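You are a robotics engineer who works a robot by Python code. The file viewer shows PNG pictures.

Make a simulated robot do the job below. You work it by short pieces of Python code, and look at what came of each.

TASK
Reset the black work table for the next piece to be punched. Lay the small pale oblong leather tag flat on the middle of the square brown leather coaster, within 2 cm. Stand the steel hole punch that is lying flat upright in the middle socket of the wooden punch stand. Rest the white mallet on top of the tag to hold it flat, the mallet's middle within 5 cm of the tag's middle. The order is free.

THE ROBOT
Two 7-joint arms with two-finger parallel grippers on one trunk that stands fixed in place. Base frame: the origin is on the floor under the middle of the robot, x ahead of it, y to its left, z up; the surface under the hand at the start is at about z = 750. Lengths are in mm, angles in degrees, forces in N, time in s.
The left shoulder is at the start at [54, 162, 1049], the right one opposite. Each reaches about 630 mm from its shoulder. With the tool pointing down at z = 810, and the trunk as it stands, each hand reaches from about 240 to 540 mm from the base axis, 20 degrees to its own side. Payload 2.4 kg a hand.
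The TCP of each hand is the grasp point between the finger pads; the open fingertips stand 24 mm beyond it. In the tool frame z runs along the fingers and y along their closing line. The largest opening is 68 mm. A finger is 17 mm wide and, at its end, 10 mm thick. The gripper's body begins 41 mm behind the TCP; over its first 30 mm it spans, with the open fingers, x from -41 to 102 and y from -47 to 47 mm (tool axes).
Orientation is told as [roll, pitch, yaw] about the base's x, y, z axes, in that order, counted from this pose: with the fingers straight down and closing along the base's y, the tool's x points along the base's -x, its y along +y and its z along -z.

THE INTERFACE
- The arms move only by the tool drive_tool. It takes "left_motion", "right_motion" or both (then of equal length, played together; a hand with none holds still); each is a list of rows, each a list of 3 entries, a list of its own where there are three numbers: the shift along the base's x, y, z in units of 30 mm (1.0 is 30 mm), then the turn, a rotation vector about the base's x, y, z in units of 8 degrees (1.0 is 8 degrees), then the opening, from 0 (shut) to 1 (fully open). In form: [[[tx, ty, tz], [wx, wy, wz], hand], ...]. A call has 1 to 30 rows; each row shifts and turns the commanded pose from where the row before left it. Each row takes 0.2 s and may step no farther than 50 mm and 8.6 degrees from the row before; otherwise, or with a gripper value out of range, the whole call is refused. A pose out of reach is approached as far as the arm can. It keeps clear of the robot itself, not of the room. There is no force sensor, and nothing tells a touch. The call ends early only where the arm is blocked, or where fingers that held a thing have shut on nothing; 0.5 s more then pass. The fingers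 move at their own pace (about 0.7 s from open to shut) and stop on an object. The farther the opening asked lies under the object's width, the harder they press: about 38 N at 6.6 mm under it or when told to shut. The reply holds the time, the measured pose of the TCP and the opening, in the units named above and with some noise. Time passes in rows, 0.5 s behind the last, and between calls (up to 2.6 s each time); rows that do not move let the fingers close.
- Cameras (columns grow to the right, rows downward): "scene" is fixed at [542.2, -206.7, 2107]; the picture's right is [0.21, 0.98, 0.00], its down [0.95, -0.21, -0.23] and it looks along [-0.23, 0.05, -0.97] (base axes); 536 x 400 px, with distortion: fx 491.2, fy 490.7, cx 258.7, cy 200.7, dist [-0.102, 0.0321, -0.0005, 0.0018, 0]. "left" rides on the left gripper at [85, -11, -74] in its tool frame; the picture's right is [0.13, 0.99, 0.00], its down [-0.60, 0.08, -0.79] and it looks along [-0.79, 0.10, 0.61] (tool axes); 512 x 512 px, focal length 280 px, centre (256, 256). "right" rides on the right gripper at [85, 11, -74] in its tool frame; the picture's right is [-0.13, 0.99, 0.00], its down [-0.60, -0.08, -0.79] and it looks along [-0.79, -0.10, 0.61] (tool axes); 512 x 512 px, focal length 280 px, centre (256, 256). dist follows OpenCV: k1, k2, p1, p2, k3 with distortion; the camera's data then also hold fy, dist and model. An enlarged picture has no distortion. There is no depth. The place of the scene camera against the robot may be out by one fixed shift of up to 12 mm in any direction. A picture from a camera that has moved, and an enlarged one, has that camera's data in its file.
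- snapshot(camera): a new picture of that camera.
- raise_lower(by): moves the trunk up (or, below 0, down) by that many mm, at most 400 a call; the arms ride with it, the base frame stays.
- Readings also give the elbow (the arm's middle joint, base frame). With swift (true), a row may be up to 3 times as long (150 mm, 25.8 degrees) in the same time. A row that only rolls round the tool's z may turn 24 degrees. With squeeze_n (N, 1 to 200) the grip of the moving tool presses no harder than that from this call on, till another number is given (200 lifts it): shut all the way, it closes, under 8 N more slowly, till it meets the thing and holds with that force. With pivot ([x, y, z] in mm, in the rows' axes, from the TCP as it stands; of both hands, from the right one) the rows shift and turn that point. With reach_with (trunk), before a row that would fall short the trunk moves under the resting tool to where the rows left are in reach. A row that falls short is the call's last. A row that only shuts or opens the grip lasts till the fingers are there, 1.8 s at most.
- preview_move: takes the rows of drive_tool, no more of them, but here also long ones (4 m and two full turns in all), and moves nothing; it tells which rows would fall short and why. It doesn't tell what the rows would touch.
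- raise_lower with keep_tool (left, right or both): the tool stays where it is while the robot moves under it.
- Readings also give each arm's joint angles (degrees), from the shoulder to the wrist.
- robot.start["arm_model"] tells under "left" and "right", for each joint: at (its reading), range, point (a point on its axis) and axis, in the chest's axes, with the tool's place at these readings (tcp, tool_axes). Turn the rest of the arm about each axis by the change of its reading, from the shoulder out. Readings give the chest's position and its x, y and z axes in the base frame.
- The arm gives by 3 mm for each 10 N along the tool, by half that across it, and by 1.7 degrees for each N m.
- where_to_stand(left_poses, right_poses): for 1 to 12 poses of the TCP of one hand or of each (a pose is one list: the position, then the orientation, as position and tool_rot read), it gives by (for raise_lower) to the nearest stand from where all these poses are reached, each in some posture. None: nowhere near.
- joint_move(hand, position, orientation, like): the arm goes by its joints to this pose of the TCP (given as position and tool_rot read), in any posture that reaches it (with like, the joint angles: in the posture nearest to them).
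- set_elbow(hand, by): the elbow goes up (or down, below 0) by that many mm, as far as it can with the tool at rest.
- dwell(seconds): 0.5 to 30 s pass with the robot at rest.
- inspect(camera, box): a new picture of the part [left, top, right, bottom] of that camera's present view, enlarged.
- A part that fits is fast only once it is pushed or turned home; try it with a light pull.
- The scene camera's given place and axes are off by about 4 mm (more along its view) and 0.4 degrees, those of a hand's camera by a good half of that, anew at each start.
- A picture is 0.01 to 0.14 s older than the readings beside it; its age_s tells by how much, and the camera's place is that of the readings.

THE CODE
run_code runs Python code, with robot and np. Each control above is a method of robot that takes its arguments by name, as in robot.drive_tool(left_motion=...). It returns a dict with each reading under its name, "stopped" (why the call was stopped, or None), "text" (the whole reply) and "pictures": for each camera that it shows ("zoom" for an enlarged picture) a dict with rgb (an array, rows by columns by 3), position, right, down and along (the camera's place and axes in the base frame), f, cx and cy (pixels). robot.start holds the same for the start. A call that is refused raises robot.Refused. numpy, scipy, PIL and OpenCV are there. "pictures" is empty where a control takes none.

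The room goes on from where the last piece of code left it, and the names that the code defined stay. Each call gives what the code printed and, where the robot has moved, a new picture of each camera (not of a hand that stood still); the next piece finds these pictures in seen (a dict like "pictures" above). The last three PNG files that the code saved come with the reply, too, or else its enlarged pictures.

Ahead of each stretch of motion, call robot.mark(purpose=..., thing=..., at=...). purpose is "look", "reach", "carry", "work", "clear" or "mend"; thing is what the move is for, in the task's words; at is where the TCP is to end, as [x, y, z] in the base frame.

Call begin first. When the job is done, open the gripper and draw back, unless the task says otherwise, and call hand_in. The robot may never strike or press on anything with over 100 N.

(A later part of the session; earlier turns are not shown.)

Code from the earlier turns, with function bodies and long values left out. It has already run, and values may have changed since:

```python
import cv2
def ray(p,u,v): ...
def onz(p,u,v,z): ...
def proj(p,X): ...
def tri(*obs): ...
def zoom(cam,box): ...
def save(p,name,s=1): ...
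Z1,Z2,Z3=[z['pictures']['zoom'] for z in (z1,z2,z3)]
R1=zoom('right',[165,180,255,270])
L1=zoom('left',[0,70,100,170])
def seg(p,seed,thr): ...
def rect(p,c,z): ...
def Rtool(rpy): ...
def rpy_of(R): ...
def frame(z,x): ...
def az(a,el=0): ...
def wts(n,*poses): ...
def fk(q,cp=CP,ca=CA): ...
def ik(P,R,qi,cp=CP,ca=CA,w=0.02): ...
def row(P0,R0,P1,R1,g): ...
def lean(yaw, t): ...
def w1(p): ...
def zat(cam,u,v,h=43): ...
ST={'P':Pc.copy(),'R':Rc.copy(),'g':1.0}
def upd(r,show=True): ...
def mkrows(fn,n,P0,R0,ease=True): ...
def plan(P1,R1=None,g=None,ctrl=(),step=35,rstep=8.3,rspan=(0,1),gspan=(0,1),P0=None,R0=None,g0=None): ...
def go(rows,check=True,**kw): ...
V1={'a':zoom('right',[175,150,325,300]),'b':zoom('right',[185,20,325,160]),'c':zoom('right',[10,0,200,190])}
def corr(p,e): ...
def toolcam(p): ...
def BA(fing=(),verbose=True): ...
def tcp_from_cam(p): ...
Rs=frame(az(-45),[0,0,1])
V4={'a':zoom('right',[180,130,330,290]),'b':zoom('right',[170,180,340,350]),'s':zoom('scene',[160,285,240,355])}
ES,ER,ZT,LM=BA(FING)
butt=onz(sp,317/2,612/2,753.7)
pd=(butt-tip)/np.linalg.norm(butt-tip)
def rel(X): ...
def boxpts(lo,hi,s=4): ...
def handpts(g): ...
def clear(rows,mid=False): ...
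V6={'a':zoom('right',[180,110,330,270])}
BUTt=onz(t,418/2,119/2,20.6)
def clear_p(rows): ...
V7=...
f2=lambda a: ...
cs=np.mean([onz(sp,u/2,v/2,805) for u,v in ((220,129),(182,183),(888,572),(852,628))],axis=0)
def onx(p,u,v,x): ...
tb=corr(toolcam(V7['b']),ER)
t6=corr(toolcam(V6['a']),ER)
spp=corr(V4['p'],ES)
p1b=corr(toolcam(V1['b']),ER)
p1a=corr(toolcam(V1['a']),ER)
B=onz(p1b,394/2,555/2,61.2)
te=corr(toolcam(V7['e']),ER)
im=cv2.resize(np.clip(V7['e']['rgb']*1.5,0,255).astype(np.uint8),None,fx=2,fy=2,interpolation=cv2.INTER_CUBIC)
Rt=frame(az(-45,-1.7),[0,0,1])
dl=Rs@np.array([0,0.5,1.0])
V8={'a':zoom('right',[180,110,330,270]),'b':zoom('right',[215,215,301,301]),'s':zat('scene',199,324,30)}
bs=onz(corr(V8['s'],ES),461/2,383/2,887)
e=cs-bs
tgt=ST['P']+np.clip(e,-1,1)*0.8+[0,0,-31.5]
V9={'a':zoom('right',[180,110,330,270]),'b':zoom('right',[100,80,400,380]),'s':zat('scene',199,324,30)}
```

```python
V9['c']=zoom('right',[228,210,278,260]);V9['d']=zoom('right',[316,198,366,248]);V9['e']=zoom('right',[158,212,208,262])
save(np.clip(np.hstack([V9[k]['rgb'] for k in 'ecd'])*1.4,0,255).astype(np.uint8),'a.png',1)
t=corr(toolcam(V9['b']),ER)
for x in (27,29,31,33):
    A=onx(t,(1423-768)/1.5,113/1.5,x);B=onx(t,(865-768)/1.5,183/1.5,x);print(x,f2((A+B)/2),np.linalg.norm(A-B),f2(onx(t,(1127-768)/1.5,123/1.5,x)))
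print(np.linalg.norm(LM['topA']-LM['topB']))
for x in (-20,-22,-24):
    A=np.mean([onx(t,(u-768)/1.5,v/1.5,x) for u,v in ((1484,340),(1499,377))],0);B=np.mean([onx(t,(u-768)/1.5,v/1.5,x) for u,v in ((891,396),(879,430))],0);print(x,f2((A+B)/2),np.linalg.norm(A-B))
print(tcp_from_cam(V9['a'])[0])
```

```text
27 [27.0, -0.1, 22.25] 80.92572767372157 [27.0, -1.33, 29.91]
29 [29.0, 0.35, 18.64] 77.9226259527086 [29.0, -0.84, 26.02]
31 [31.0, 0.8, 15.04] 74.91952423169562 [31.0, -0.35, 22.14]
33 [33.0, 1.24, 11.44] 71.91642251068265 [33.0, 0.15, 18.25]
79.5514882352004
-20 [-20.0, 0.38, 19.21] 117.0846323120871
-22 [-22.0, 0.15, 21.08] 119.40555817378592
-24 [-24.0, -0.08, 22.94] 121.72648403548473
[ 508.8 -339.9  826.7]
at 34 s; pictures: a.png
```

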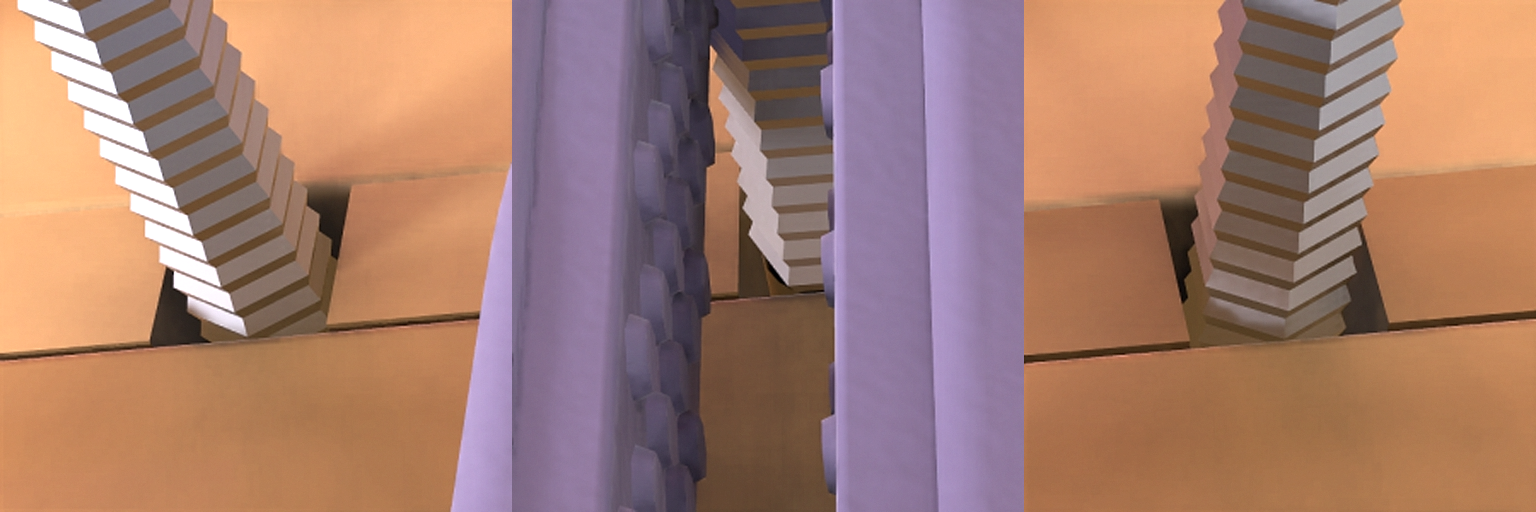

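```python
robot.mark(purpose='clear',thing='steel hole punch',at=[float(a) for a in ST['P']-50*az(-45)+[0,0,30]])
r=go([[[0,0,2/30],[0,0,0],0.0],[[0,0,0],[0,0,0],0.36]])
V10={'b':zoom('right',[100,80,400,380]),'c':zoom('right',[232,205,282,255]),'s':zat('scene',199,324,30)}
save(np.hstack([V10['b']['rgb'],np.clip(V10['c']['rgb']*1.4,0,255).astype(np.uint8)]),'a.png',1.5);save(V10['s'],'b.png',2)
p=corr(R1,ER);c0=onz(p,857/2,441/2,750.5)
def zon(p,u,v,X):
    o,d=ray(p,u,v);s=((X-o)[:2]@d[:2])/(d[:2]@d[:2]);return (o+s*d)[2]
print('base plate top',zon(p,855/2,488/2,c0),'stand top',zon(p,846/2,668/2,c0))
```

```text
stopped None {'time_s': 34.3, 'right_position': [508.6, -338.5, 824.0], 'right_tool_rot': [-5.7, 88.5, 129.0], 'right_width': 24.2, 'right_joint angles': [110.2, 54.9, -122.1, 102.0, 0.1, -90.9, -62.8], 'right_elbow': [232.1, -346.1, 932.9], 'chest position': [62.2, -1.4, 931.2]}
base plate top 761.9483264190225 stand top 803.2785157607731
at 34 s; pictures: scene, right, a.png, b.png
```

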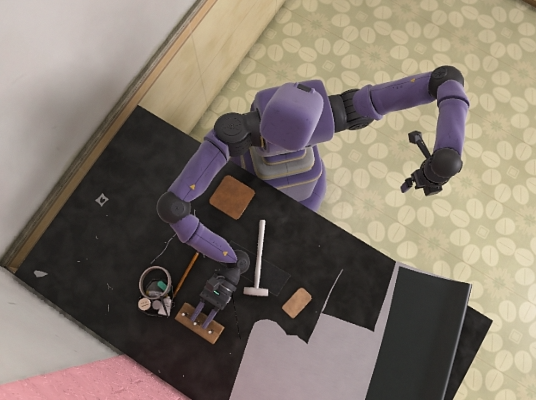

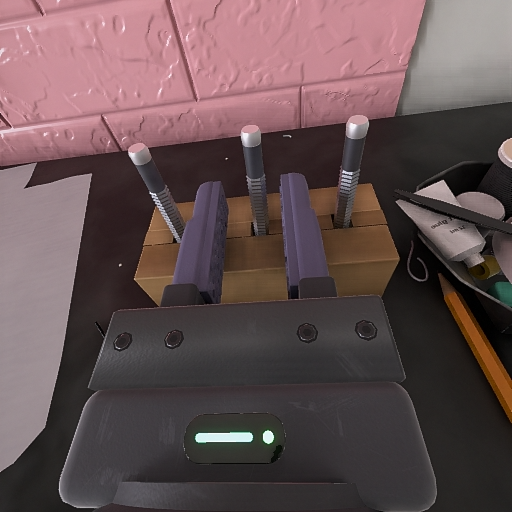

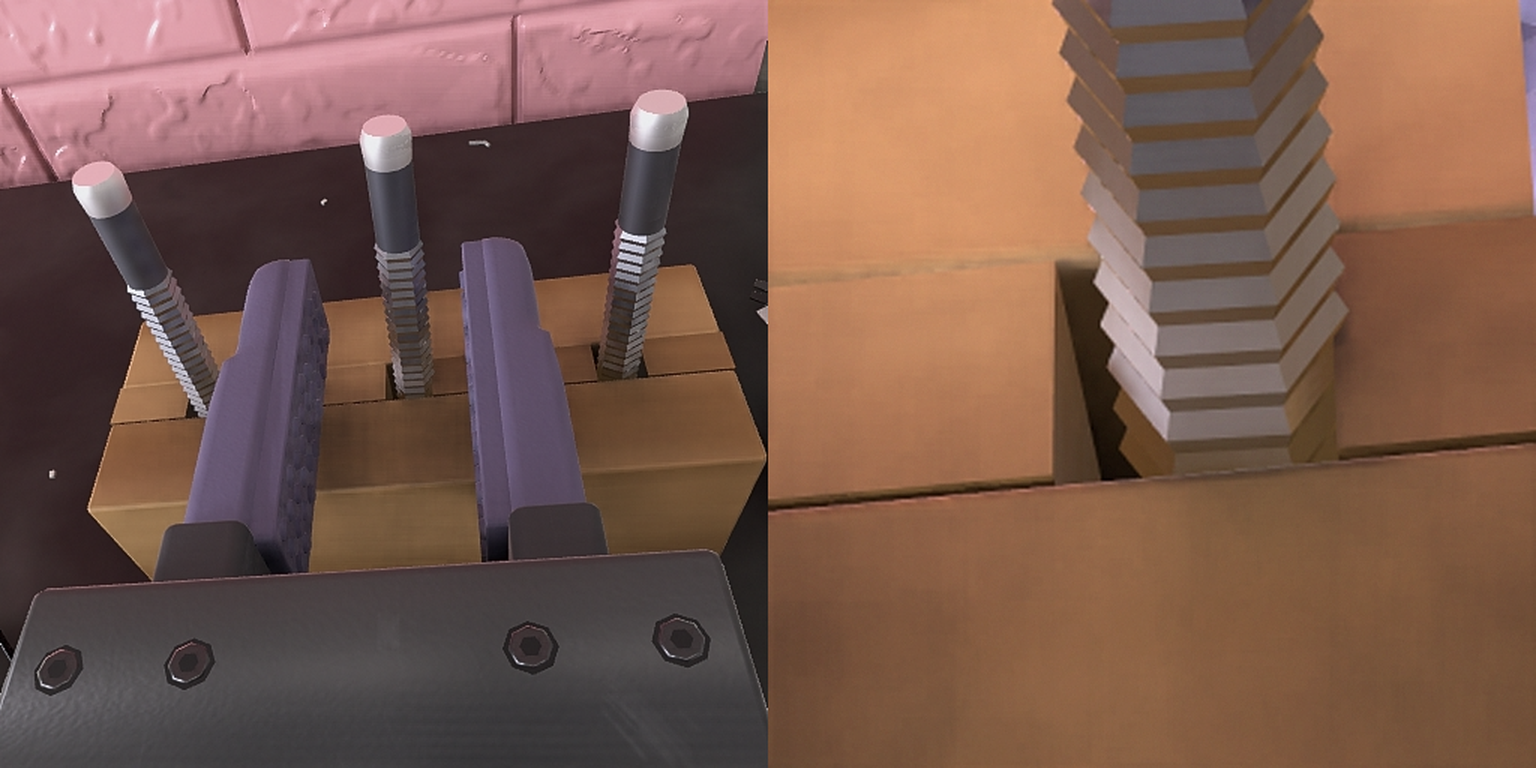

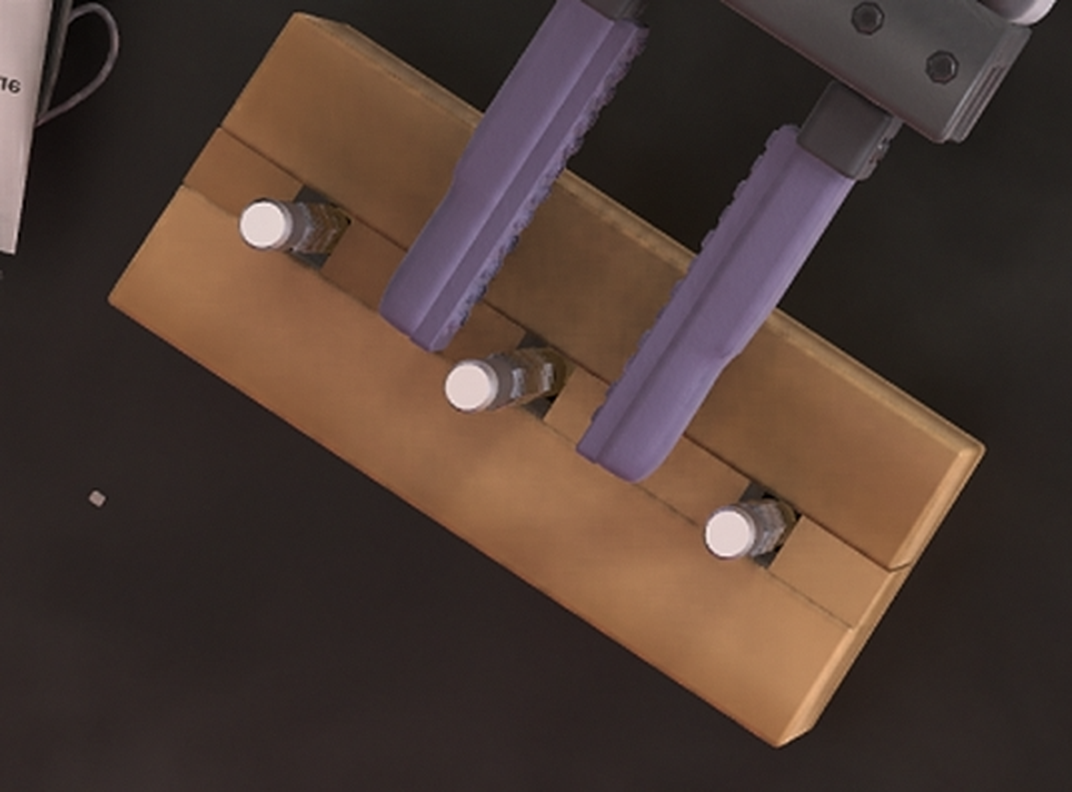

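```python
for n,p,e,seed in (('V3',V3['tag'],ER,(280,250)),('Z3',Z3,ES,(325,260))):
    print(n,rect(corr(p,e),seg(p,seed,lambda g:(g[...,0]>130)&(g[...,0]-g[...,2]>40)),754))
ZC=zat('scene',232,197,40);print('coaster',rect(corr(ZC,ES),seg(ZC,(268,198),lambda g:g[...,0]-g[...,2]>45),754))
ZM=zoom('scene',[210,215,310,300]);pm=corr(ZM,ES)
c=seg(ZM,tuple(proj(pm,[420,-173,760]).astype(int)),lambda g:g[...,0]>130);rm=rect(pm,c,760);print('mallet',rm)
from scipy.ndimage import map_coordinates
md=az(rm[2]-90);mn=np.cross([0,0,1],md);MC=np.array([*rm[0],760.])
gm=ZM['rgb'][...,0].astype(float);prof=[]
for s in list(range(2,130,6))+[150,170,190,205]:
    ys=np.arange(-40,40,0.1);uv=np.array([proj(pm,MC+md*(105-s)+mn*y) for y in ys]);v=map_coordinates(gm,uv.T[::-1],order=1)>110
    prof.append((s,round(float(v.sum()*0.1),1),round(float(ys[v].mean()),1)))
print(prof)
for y in (-30,-20,-9,9,20,30):
    ss=np.arange(-5,35,0.1);uv=np.array([proj(pm,MC+md*(105-s)+mn*y) for s in ss]);v=map_coordinates(gm,uv.T[::-1],order=1)>110;print(y,v.sum()*0.1,ss[v].mean())
save(L1['rgb'][260:500,0:260],'a.png',3.5);save(ZC,'b.png',1.6);save(ZM,'c.png',1.6)
o,dd=ray(L1,170,325);print('L1 elev',np.degrees(np.arcsin(dd[2])),'mm/px',(onz(L1,170,325,752)-o)@L1['along']/L1['f'])
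```

```text
V3 ((526.221923828125, -87.46095275878906), (43.74797821044922, 79.73306274414062), 33.47087478637695)
Z3 ((527.0159301757812, -87.74307250976562), (43.99641418457031, 79.97808837890625), 33.61551284790039)
coaster ((199.44338989257812, -198.67263793945312), (100.06649780273438, 99.88614654541016), 44.99822235107422)
mallet ((384.20892333984375, -160.08981323242188), (66.19300842285156, 209.99635314941406), 71.32625579833984)
[(2, 64.9, -0.2), (8, 66.2, 0.1), (14, 66.2, 0.1), (20, 44.9, 6.7), (26, 12.0, -0.0), (32, 11.9, -0.1), (38, 12.7, -0.2), (44, 13.0, -0.2), (50, 13.5, -0.5), (56, 14.2, -0.4), (62, 14.6, -0.9), (68, 14.6, -2.2), (74, 14.4, -2.1), (80, 15.1, -4.3), (86, 15.4, -6.0), (92, 13.7, -3.7), (98, 12.3, -1.1), (104, 13.0, -3.1), (110, 12.8, -3.6), (116, 13.7, -1.3), (122, 13.2, -1.4), (128, 13.9, -1.4), (150, 14.9, -1.7), (170, 14.1, -2.1), (190, 15.4, -2.2), (205, 15.1, -2.6)]
-30 17.8 9.949999999999948
-20 19.3 10.099999999999946
-9 20.700000000000003 10.199999999999946
9 20.700000000000003 10.499999999999945
20 19.6 10.649999999999945
30 18.2 10.749999999999943
L1 elev -45.096543761056196 mm/px 0.2952735709567194
at 34 s; pictures: a.png, b.png, c.png
```

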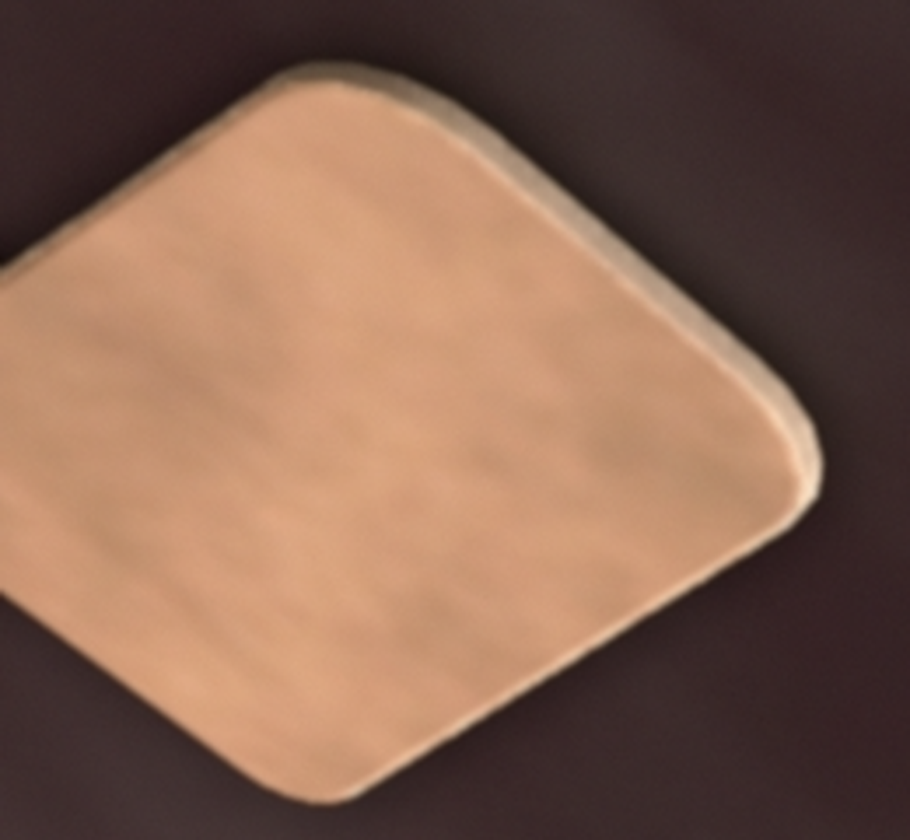

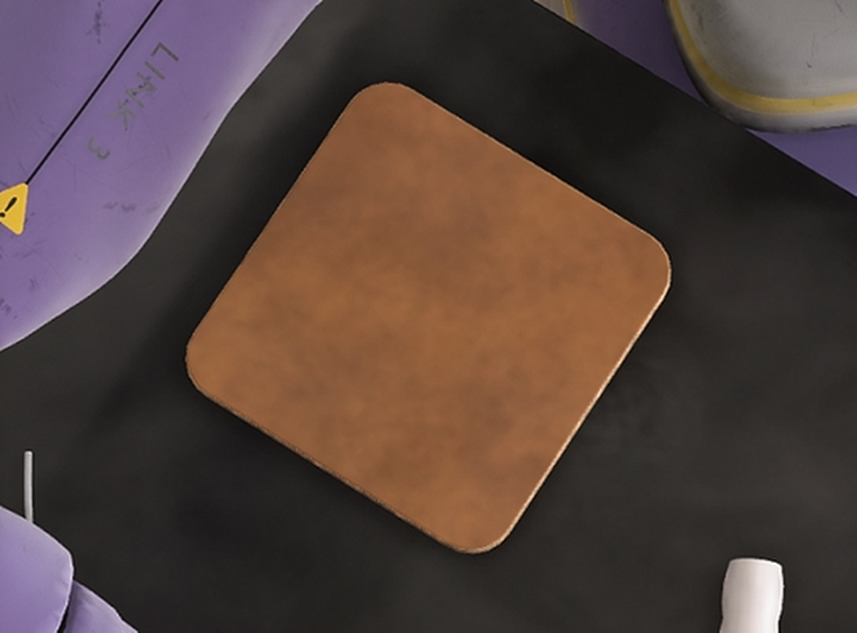

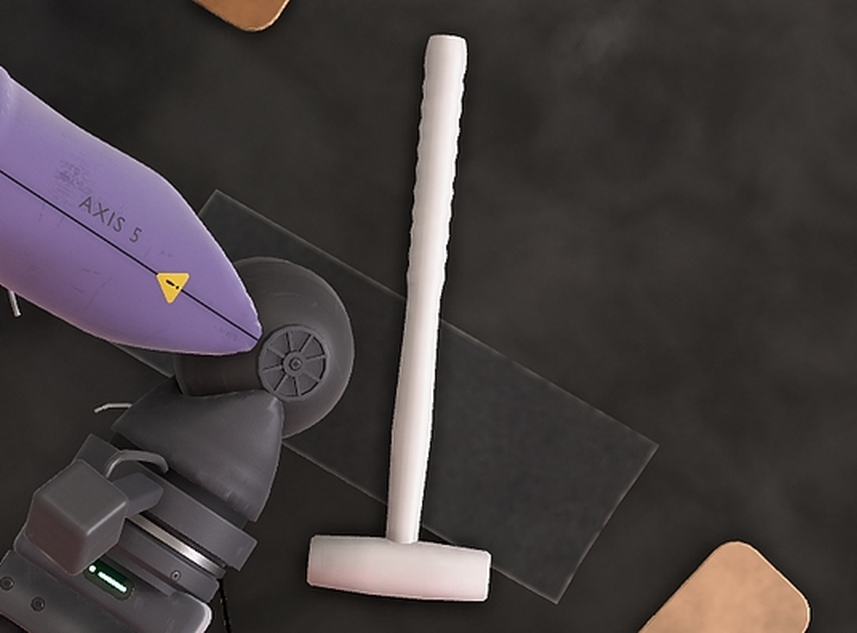

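```python
TAG=np.array([526.4,-87.5,774.]);Rg=lean(123.5,0);pre=TAG+[0,0,26]
COAST=np.array([199.4,-198.7])
P0=ST['P'].copy()
rows=plan(pre,Rg,0.85,ctrl=[P0-75*az(-45)+[0,0,20],[470,-200,880],pre+[-5,-5,60]],rspan=(0.12,0.92),gspan=(0.3,0.8),step=34,rstep=8.3)
c=clear(rows,mid=True);print(len(rows),c)
assert c[:2].min()>7 and c[2]>6 and c[3]>8
W=[(ST['P'],ST['R']),(P0-50*az(-45)+[0,0,30],ST['R']),(pre,Rg),(TAG,Rg)]
t=robot.preview_move(right_motion=[row(*W[i],*W[i+1],0.8) for i in range(3)])['text'];print(t);assert 'every row' in t
robot.mark(purpose='reach',thing='small pale oblong leather tag',at=TAG.tolist())
CMDZ=825.0+pre[2]-P0[2]
r=go(rows)
V11={'a':zoom('right',[130,30,370,270])};p=corr(V11['a'],ER);im=cv2.resize(V11['a']['rgb'],None,fx=2,fy=2,interpolation=cv2.INTER_CUBIC)
q=[proj(p,np.r_[TAG[:2],753.5]+a*40*az(-56.5)+b*22*az(33.5))*2 for a,b in ((1,1),(1,-1),(-1,-1),(-1,1))]
cv2.polylines(im,[np.round(q).astype(np.int32)],True,(0,255,0),1);save(im,'a.png');print(CMDZ,tcp_from_cam(V11['a'])[0])
```

```text
17 [ 9.9 10.8  8.  10.9 26. ]
every row is in reach
stopped None {'time_s': 38.2, 'right_position': [530.1, -88.0, 800.3], 'right_tool_rot': [0.1, 0.0, 123.9], 'right_width': 57.8, 'right_joint angles': [105.7, 6.9, -79.2, 34.3, 81.9, -97.9, -96.9], 'right_elbow': [315.5, -167.8, 944.4], 'chest position': [62.9, 0.9, 932.5]}
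801.0 [528.8 -87.8 801.9]
at 38 s; pictures: scene, right, a.png
```

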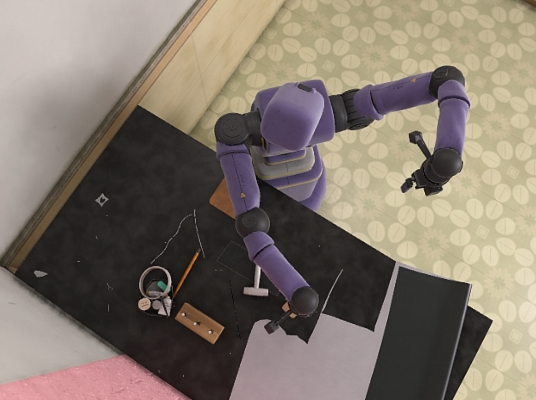

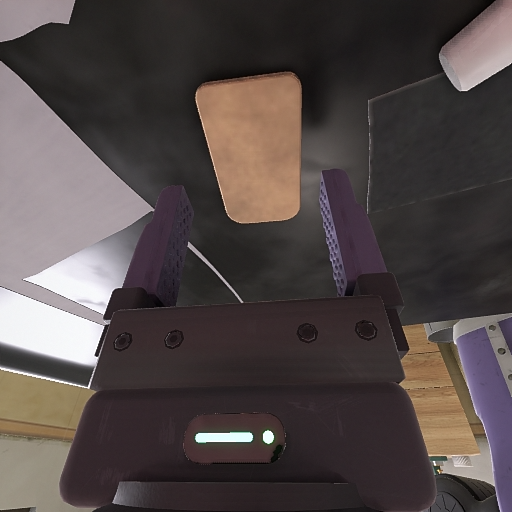

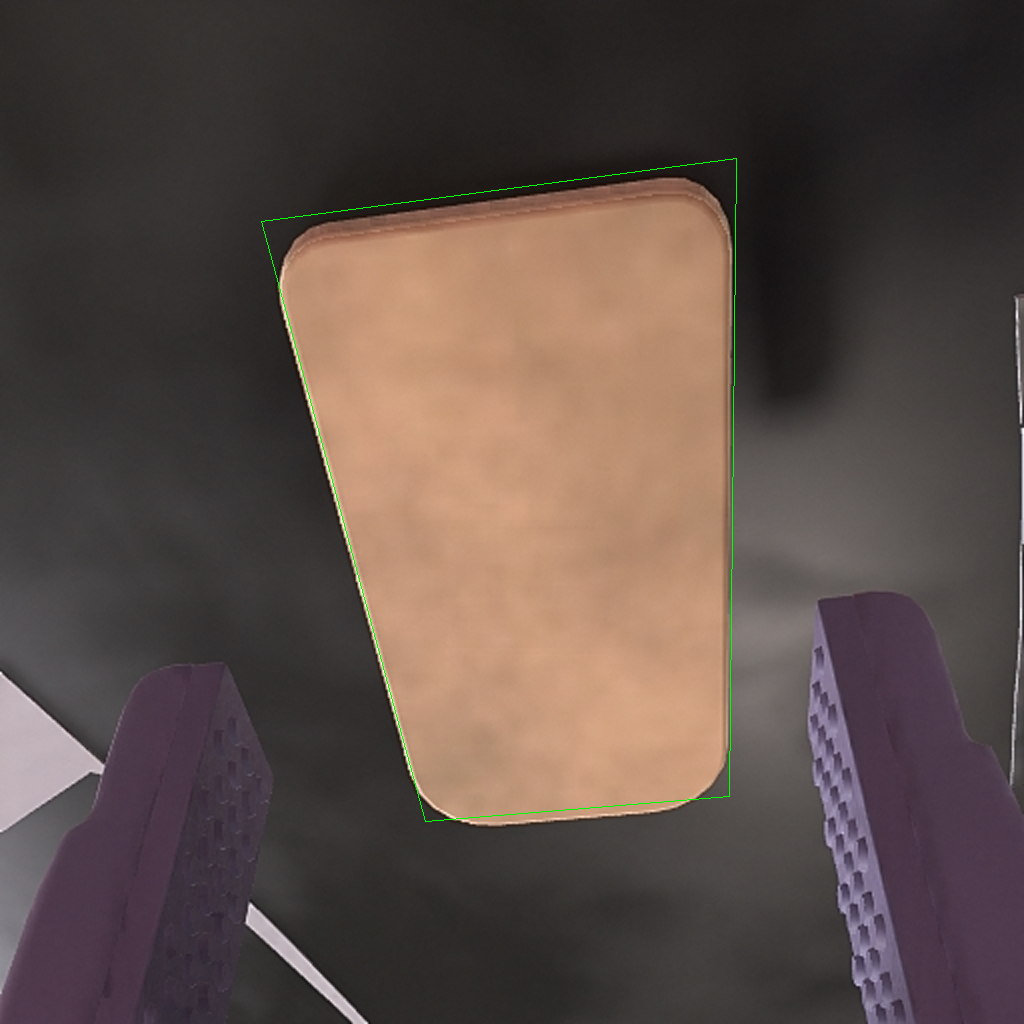

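```python
tgt=ST['P']+[-3,1.8,-27.8];CMDZ-=27.8
r=go(plan(tgt,Rg,ctrl=[tgt+[0,0,9]],step=10)+[[[0,0,0],[0,0,0],0.85],[[0,0,0],[0,0,0],0.0]],squeeze_n=14)
V12={'a':zoom('right',[130,50,370,290])};save(V12['a'],'a.png',2);print(tcp_from_cam(V12['a'])[0])
MG=MC+md*(105-72)+mn*(-0.8);print(MG)
wts('place',[*COAST,778,0,0,45],[*COAST,815,0,0,45],[*MG[:2],779,0,0,-18])
for z in (778,810,840):
    print(z,robot.preview_move(right_motion=[row(ST['P'],ST['R'],[*COAST,z],lean(45,0),0)])['text'])
```

```text
stopped None {'time_s': 41.2, 'right_position': [525.7, -85.2, 773.8], 'right_tool_rot': [0.0, 0.1, 123.2], 'right_width': 43.1, 'right_joint angles': [101.8, 9.0, -79.1, 39.5, 80.5, -95.2, -93.3], 'right_elbow': [318.8, -173.3, 925.9], 'chest position': [62.7, 0.7, 932.5]}
[527.  -87.3 775. ]
[ 415.2 -171.4  760. ]
place by: 200.0
778 right hand would fall short: row 1 (row 1: joint 4 at its end (1 is at the shoulder); short by 77.0 mm and 18.0 degrees; the last pose is in reach with the trunk moved by 150.0 mm; with reach_with the robot looks for a place from which the rows are in reach)
810 right hand would fall short: row 1 (row 1: joint 4 at its end (1 is at the shoulder); short by 74.0 mm and 17.0 degrees; the last pose is in reach with the trunk moved by 200.0 mm; with reach_with the robot looks for a place from which the rows are in reach)
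840 right hand would fall short: row 1 (row 1: joint 4 at its end (1 is at the shoulder); short by 67.0 mm and 15.0 degrees; the last pose is in reach with the trunk moved by -100.0 mm; with reach_with the robot looks for a place from which the rows are in reach)
at 41 s; pictures: scene, right, a.png
```

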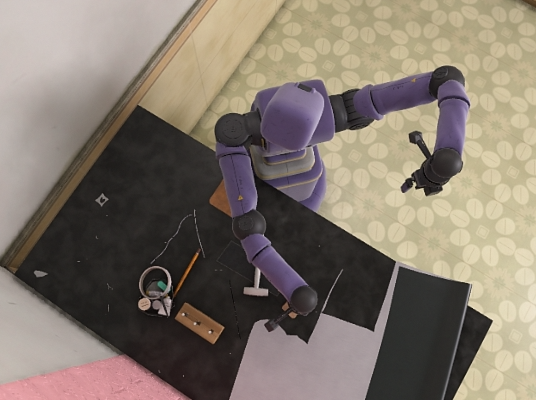

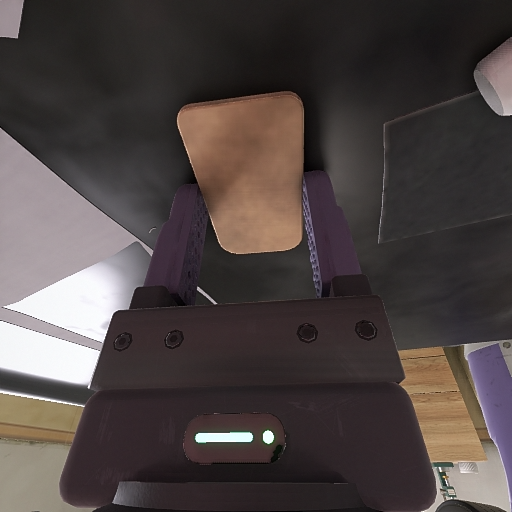

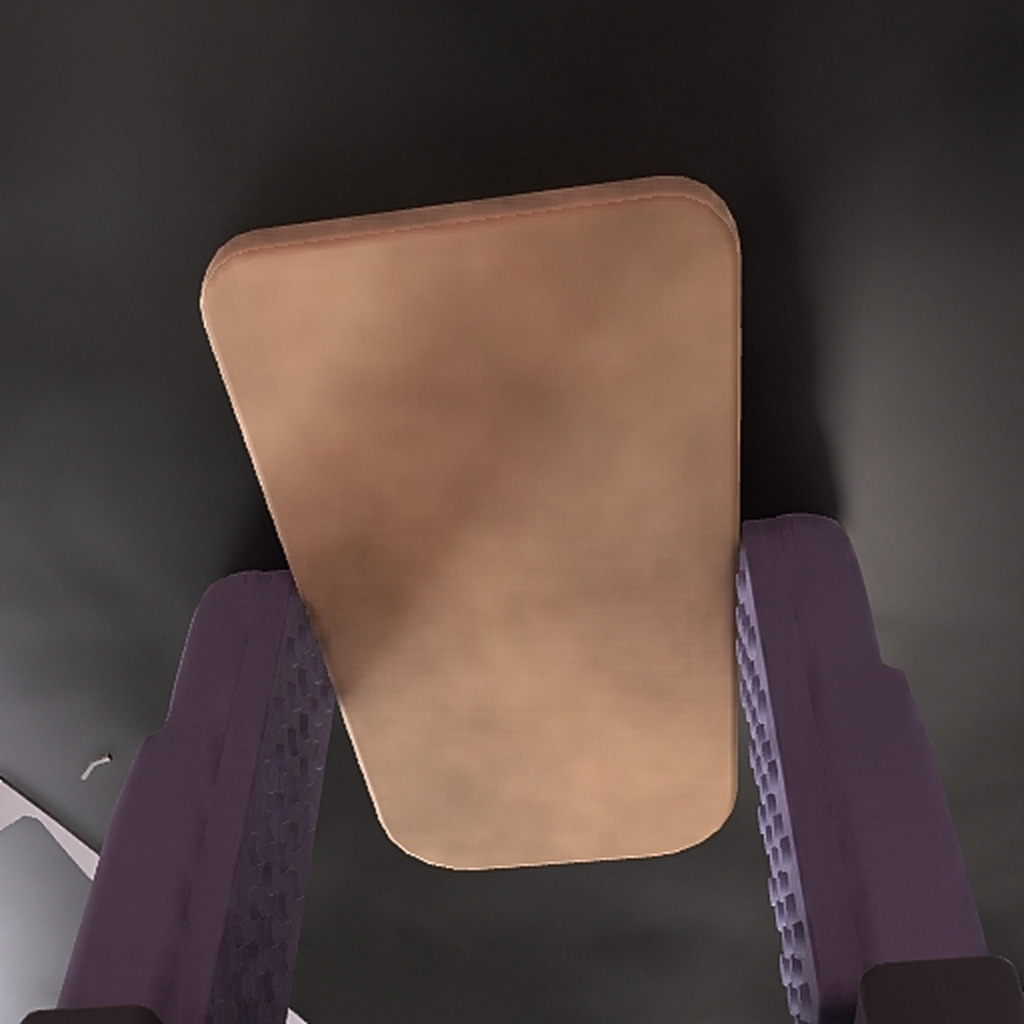

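```python
robot.mark(purpose='carry',thing='small pale oblong leather tag',at=[*COAST.tolist(),778.])
mid=np.array([405,-128,808.]);CMDZ+=mid[2]-ST['P'][2]
r=go(plan(mid,lean(88,0),ctrl=[ST['P']+[0,0,30],[500,-96,810]],rspan=(0.2,1),step=24,rstep=7))
if r['stopped'] is None and r['right_width']>40:
    r=upd(robot.raise_lower(by=210,keep_tool='right'));print(r['text'])
V13={'a':zoom('right',[130,50,370,290])};save(V13['a'],'a.png',1.5);print(CMDZ,tcp_from_cam(V13['a'])[0])
```

```text
stopped None {'time_s': 44.3, 'right_position': [402.7, -131.8, 806.6], 'right_tool_rot': [-0.2, -0.2, 88.3], 'right_width': 43.1, 'right_joint angles': [100.9, 43.1, -75.3, 103.9, 90.9, -102.5, -27.6], 'right_elbow': [271.2, -306.8, 923.4], 'chest position': [62.8, 0.5, 932.0]}
stopped None {'time_s': 47.9, 'right_position': [402.4, -130.0, 805.3], 'right_tool_rot': [-0.1, -0.2, 88.5], 'right_width': 43.1, 'right_joint angles': [70.6, 31.7, -91.3, 75.4, 72.9, -71.1, -41.6], 'right_elbow': [237.7, -266.4, 1052.8], 'chest position': [25.9, 0.5, 1140.6]}
time_s: 47.9
left_position: [320.7, 259.6, 1172.1]
left_tool_rot: [-0.2, -0.2, 0.0]
left_width: 68.1
left_joint angles: [-9.6, 133.1, 30.1, 94.2, 132.2, -94.7, 23.5]
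left_elbow: [105.0, 330.1, 1300.2]
right_position: [402.4, -130.0, 805.3]
right_tool_rot: [-0.1, -0.2, 88.5]
right_width: 43.1
right_joint angles: [70.6, 31.7, -91.3, 75.4, 72.9, -71.1, -41.6]
right_elbow: [237.7, -266.4, 1052.8]
trunk travel left (down, up): [-354.0, 495.0]
chest position: [25.9, 0.5, 1140.6]
chest axes: [[0.9961, -0.0001, -0.0888], [0.0, 1.0, -0.0007], [0.0888, 0.0007, 0.9961]]
807.4000000000001 [ 402.9 -130.7  805.8]
at 48 s; pictures: scene, right, left, a.png
```

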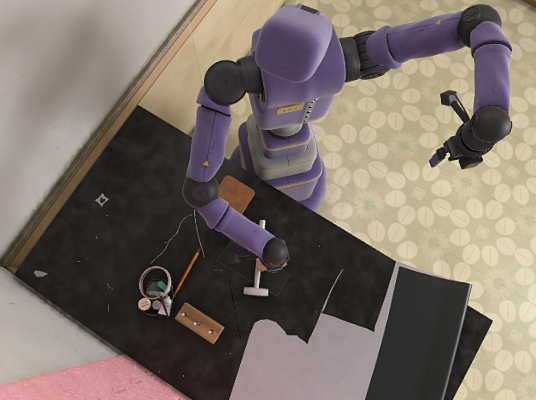

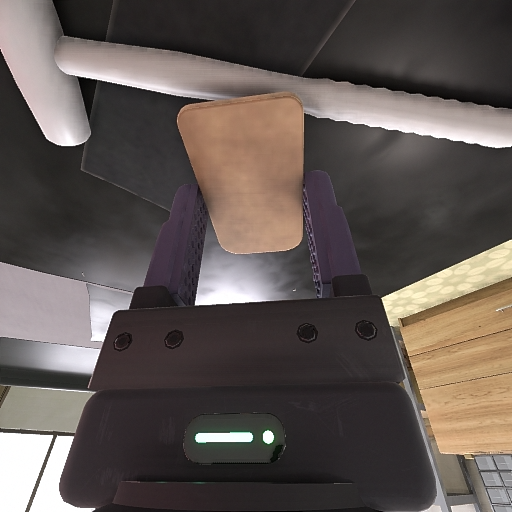

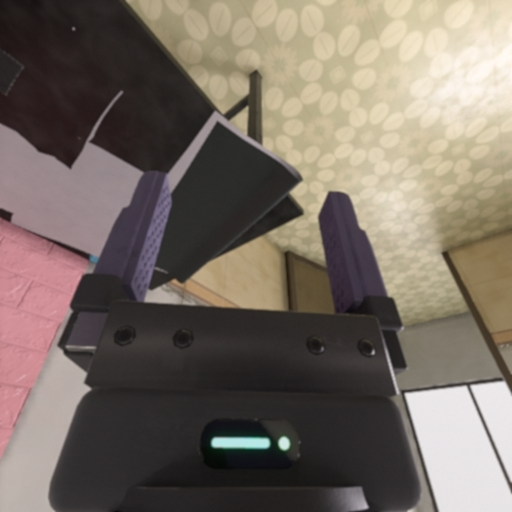

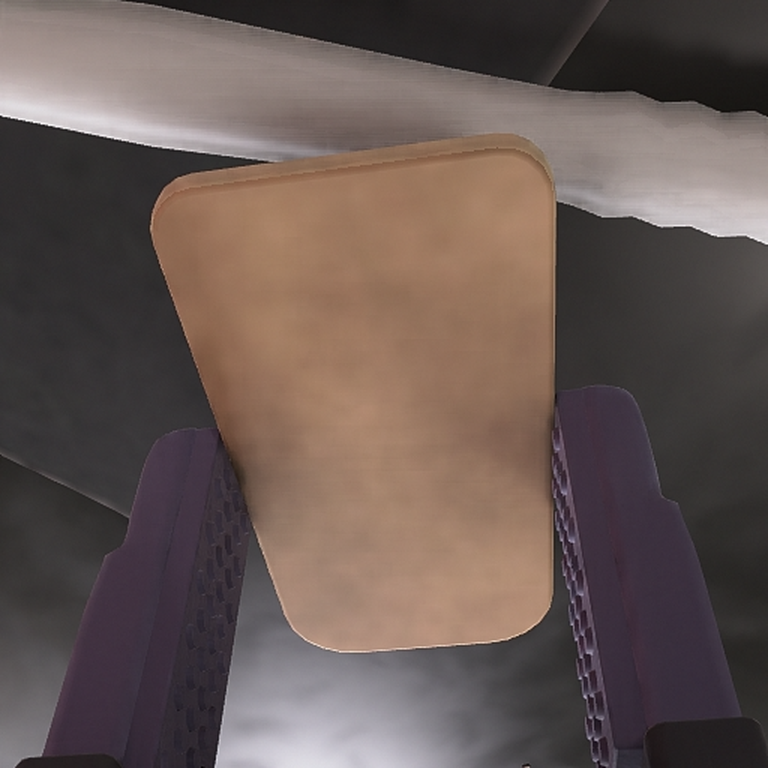

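```python
F13=seen['right']
t=corr(toolcam(V12['a']),ER);print('tag in tool',rect(t,seg(V12['a'],(256,380),lambda g:(g[...,0]>90)&(g[...,0]-g[...,2]>35)),21.5))
tgt=np.array([*COAST,786.]);Rc45=lean(45,0)
r=go(plan(tgt,Rc45,ctrl=[[290,-175,815],[*(COAST+[8,0]),812]],rspan=(0,0.9),step=26,rstep=7))
V14={'a':zoom('right',[60,0,440,380]),'b':zoom('right',[195,35,281,121])};save(V14['a'],'a.png',2);save(V14['b'],'b.png',1.5);print(tcp_from_cam(V14['a'])[0])
```

```text
tag in tool ((0.94000244140625, -0.17480087280273438), (81.2579574584961, 43.85803985595703), 0.0763411894440651)
stopped None {'time_s': 51.4, 'right_position': [200.3, -198.9, 788.5], 'right_tool_rot': [0.0, 0.2, 44.7], 'right_width': 43.1, 'right_joint angles': [49.0, 69.1, -94.4, 128.9, 44.5, -66.5, 25.8], 'right_elbow': [116.8, -373.8, 1059.1], 'chest position': [25.8, 0.5, 1142.0]}
[ 202.6 -198.8  788.3]
at 51 s; pictures: scene, right, a.png, b.png
```

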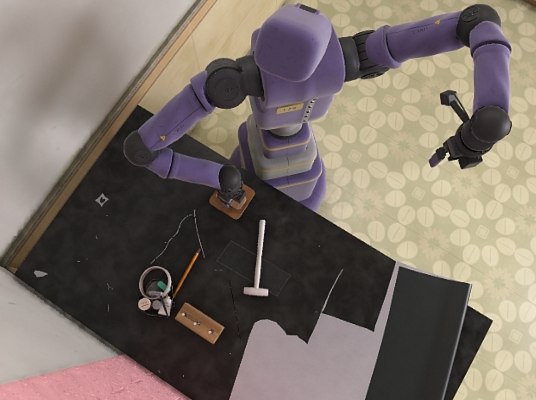

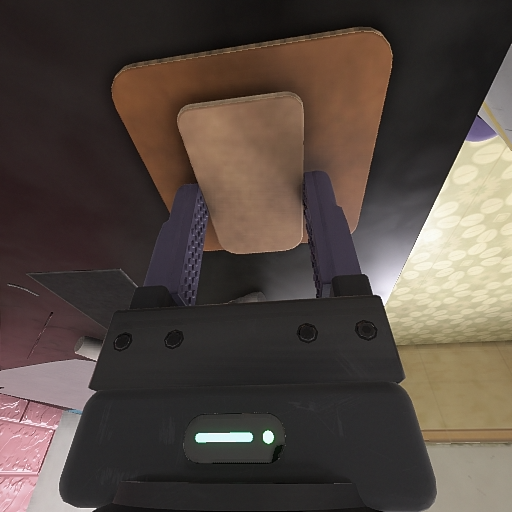

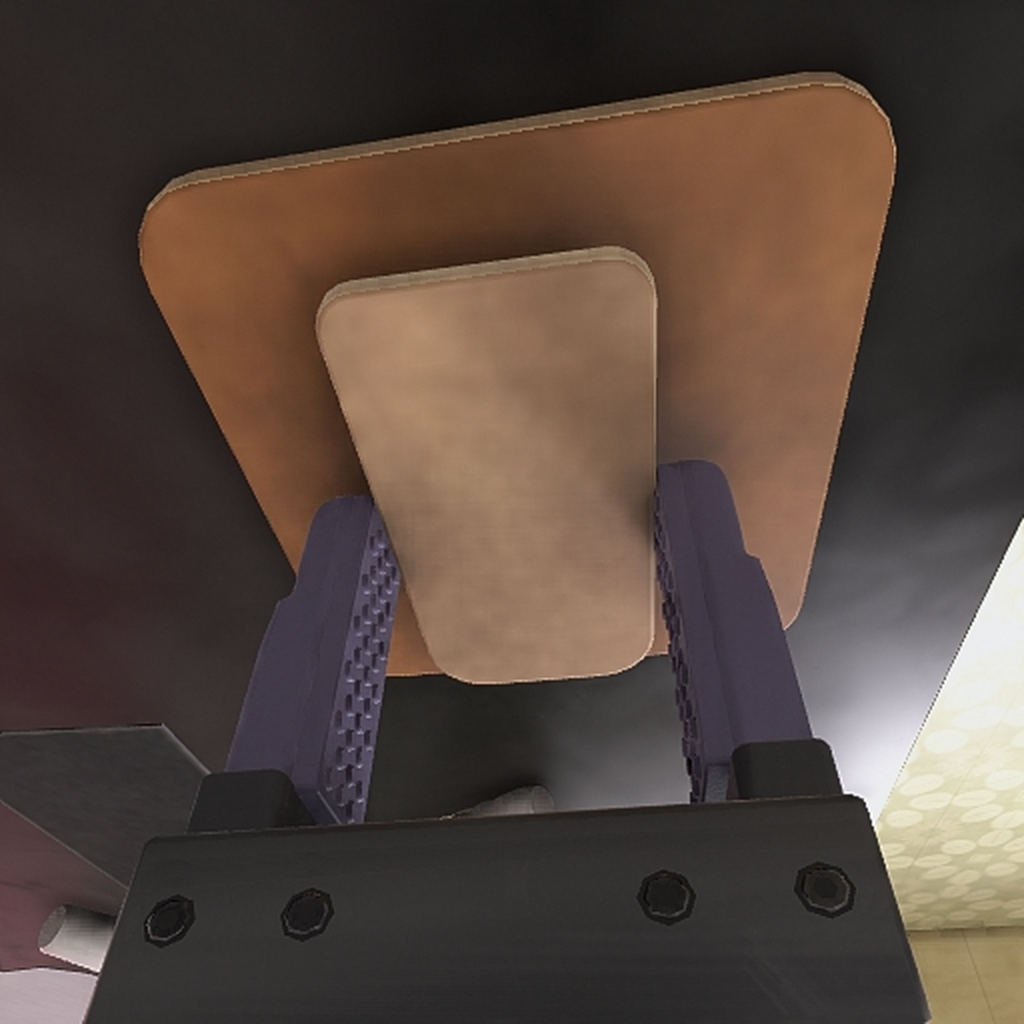

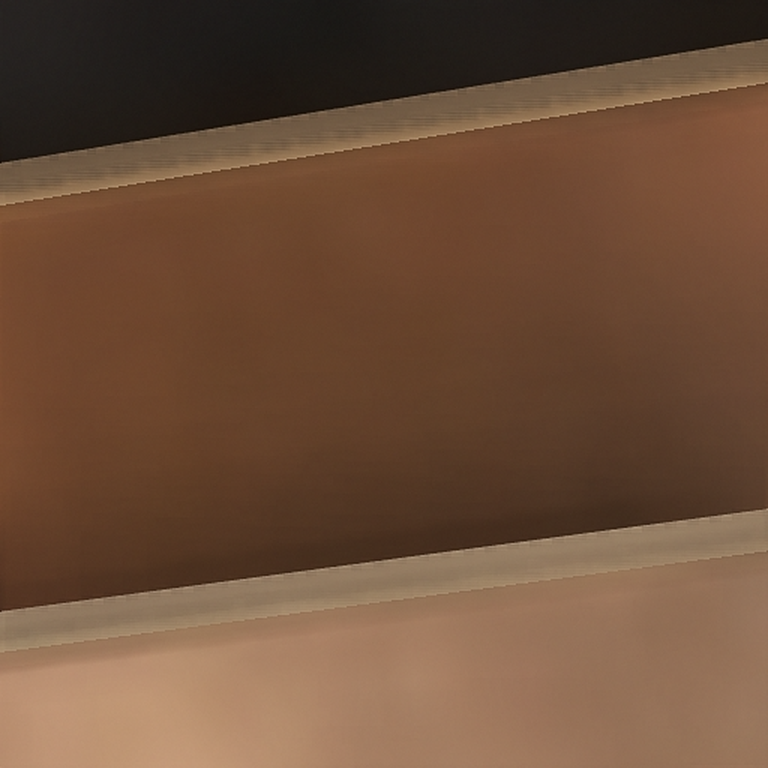

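```python
t=corr(toolcam(V14['a']),ER);tb=corr(toolcam(V14['b']),ER)
for z in (32,34,36):
    l=onz(t,219/2,420/2,z);rr=onz(t,843/2,400/2,z);n_=onz(t,500/2,134/2,z);f_=onz(t,415/2,675/2,z)
    print(z,'w',rr[1]-l[1],'l',n_[0]-f_[0],'c',(n_[0]+f_[0])/2,(rr[1]+l[1])/2)
a=onz(tb,384/1.5,145/1.5,34);print('coaster side',onx(tb,378/1.5,102/1.5,a[0])[2]-34)
a=onz(tb,384/1.5,601/1.5,21.5);print('tag side',onx(tb,378/1.5,561/1.5,a[0])[2]-21.5)
```

```text
32 w 97.24606927796799 l 98.66581098264216 c 1.7282167806173092 3.000058713337893
34 w 99.06609239609813 l 100.51240548554357 c 0.24656363753715738 2.832006396256663
36 w 100.8861155142283 l 102.35899998844502 c -1.2350895055430051 2.6639540791754435
coaster side 4.908816545335128
tag side 3.41471932442343
at 51 s; pictures: none, as the robot has not moved
```

```python
tgt=ST['P']+ST['R']@np.array([-0.8,2.8,0])+[0,0,-9.8]
r=go(plan(tgt,Rc45,ctrl=[tgt+[0,0,3]],step=5))
robot.mark(purpose='clear',thing='small pale oblong leather tag',at=(tgt+[0,0,30]).tolist())
r=go([[[0,0,0],[0,0,0],0.8]],check=False)
V15={'a':zoom('right',[60,0,440,380])};save(V15['a'],'b.png',1.5)
MS=64;MG=MC+md*(105-MS)+mn*(-0.6);Rm_=lean(-17.9,0);pre=np.array([MG[0],MG[1],803.])
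robot.mark(purpose='reach',thing='white mallet',at=[float(MG[0]),float(MG[1]),779.])
r=go(plan(pre,Rm_,0.45,ctrl=[ST['P']+[0,0,50],[260,-192,835],pre+[-10,0,30]],rspan=(0.15,0.95),gspan=(0.3,0.8),step=32))
V16={'a':zoom('right',[110,0,410,300])};save(V16['a'],'a.png',2);print(pre,tcp_from_cam(V16['a'])[0])
p=corr(V13['a'],ER);o,dd=ray(p,150/1.5,77/1.5);print('swell axis',o+dd*((MG-o)@mn)/(dd@mn))
```

```text
stopped None {'time_s': 52.1, 'right_position': [198.9, -197.6, 780.3], 'right_tool_rot': [0.0, 0.2, 44.8], 'right_width': 43.1, 'right_joint angles': [47.7, 67.9, -94.8, 127.3, 43.0, -65.5, 26.3], 'right_elbow': [116.5, -375.1, 1053.9], 'chest position': [25.6, 0.5, 1142.1]}
stopped None {'time_s': 52.9, 'right_position': [198.5, -197.2, 780.3], 'right_tool_rot': [0.0, 0.0, 44.9], 'right_width': 54.2, 'right_joint angles': [47.7, 67.9, -94.8, 127.4, 42.9, -65.4, 26.3], 'right_elbow': [116.5, -375.1, 1053.9], 'chest position': [25.3, 0.7, 1142.0]}
stopped None {'time_s': 56.2, 'right_position': [421.9, -173.4, 800.0], 'right_tool_rot': [-0.3, 0.1, -17.9], 'right_width': 30.5, 'right_joint angles': [64.0, 32.3, -77.9, 65.4, 68.2, -74.9, 51.2], 'right_elbow': [227.5, -268.3, 1034.7], 'chest position': [26.5, 0.9, 1142.4]}
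[ 422.9 -173.8  803. ] [ 423.4 -172.8  800.7]
swell axis [ 425.1 -174.5  761.6]
at 56 s; pictures: scene, right, b.png, a.png
```

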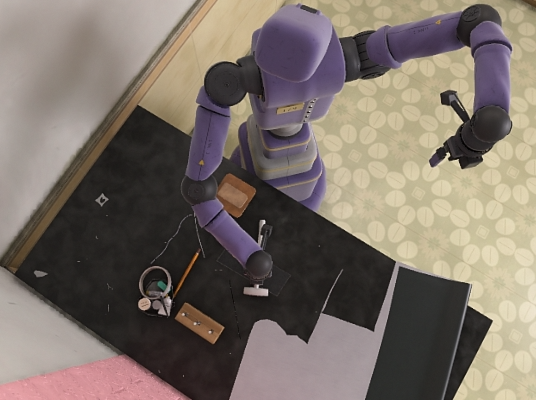

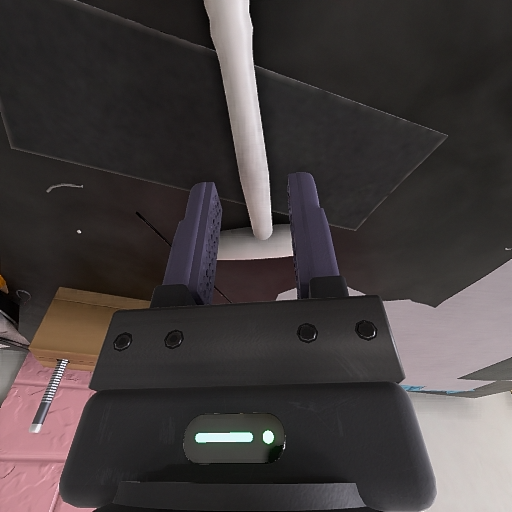

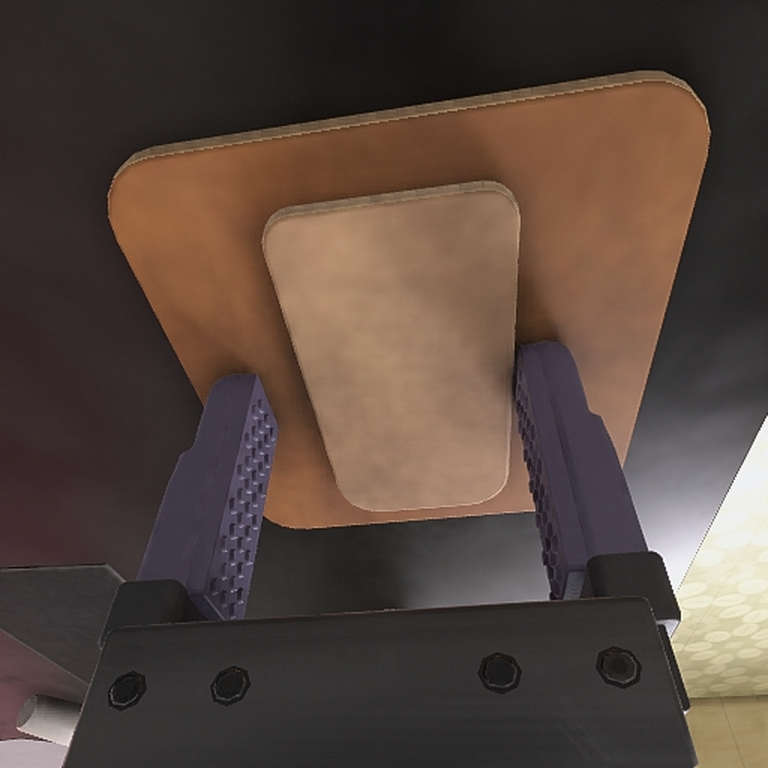

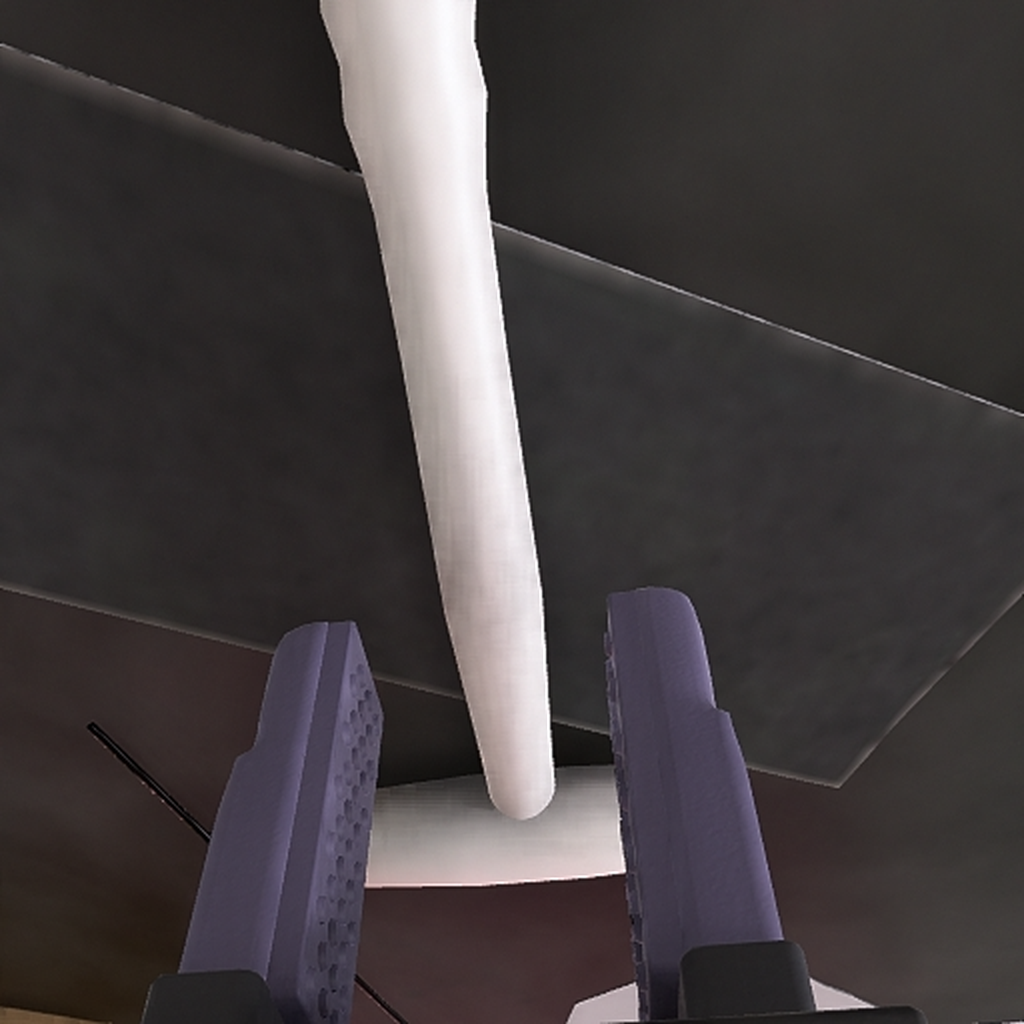

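```python
ZC2=zat('scene',232,197,40);save(ZC2,'b.png',1.6);pc=corr(ZC2,ES)
print(ZC2['rgb'][198,268],ZC2['rgb'][300,290])
t=corr(toolcam(V16['a']),ER);a=onz(t,493/2,600/2,39);b=onz(t,434/2,220/2,39.5);print(f2(a),f2(b))
tgt=ST['P']+ST['R']@np.array([0,a[1],0])+[0,0,-21]
assert abs(a[1])<4
r=go(plan(tgt,Rm_,step=9)+[[[0,0,0],[0,0,0],0.45],[[0,0,0],[0,0,0],0.0]],squeeze_n=28)
V17={'a':zoom('right',[110,0,410,300])};save(V17['a'],'a.png',1.5);print(tcp_from_cam(V17['a'])[0])
```

```text
[185 141 107] [161 104  66]
[-2.0, 0.25, 39.0] [45.03, 0.31, 39.5]
stopped None {'time_s': 58.5, 'right_position': [423.7, -172.5, 780.2], 'right_tool_rot': [0.2, -0.2, -17.8], 'right_width': 11.7, 'right_joint angles': [61.9, 29.7, -77.9, 60.0, 67.3, -71.4, 48.8], 'right_elbow': [230.5, -257.2, 1026.4], 'chest position': [26.5, 0.8, 1142.4]}
[ 423.3 -172.   779.2]
at 59 s; pictures: scene, right, b.png, a.png
```

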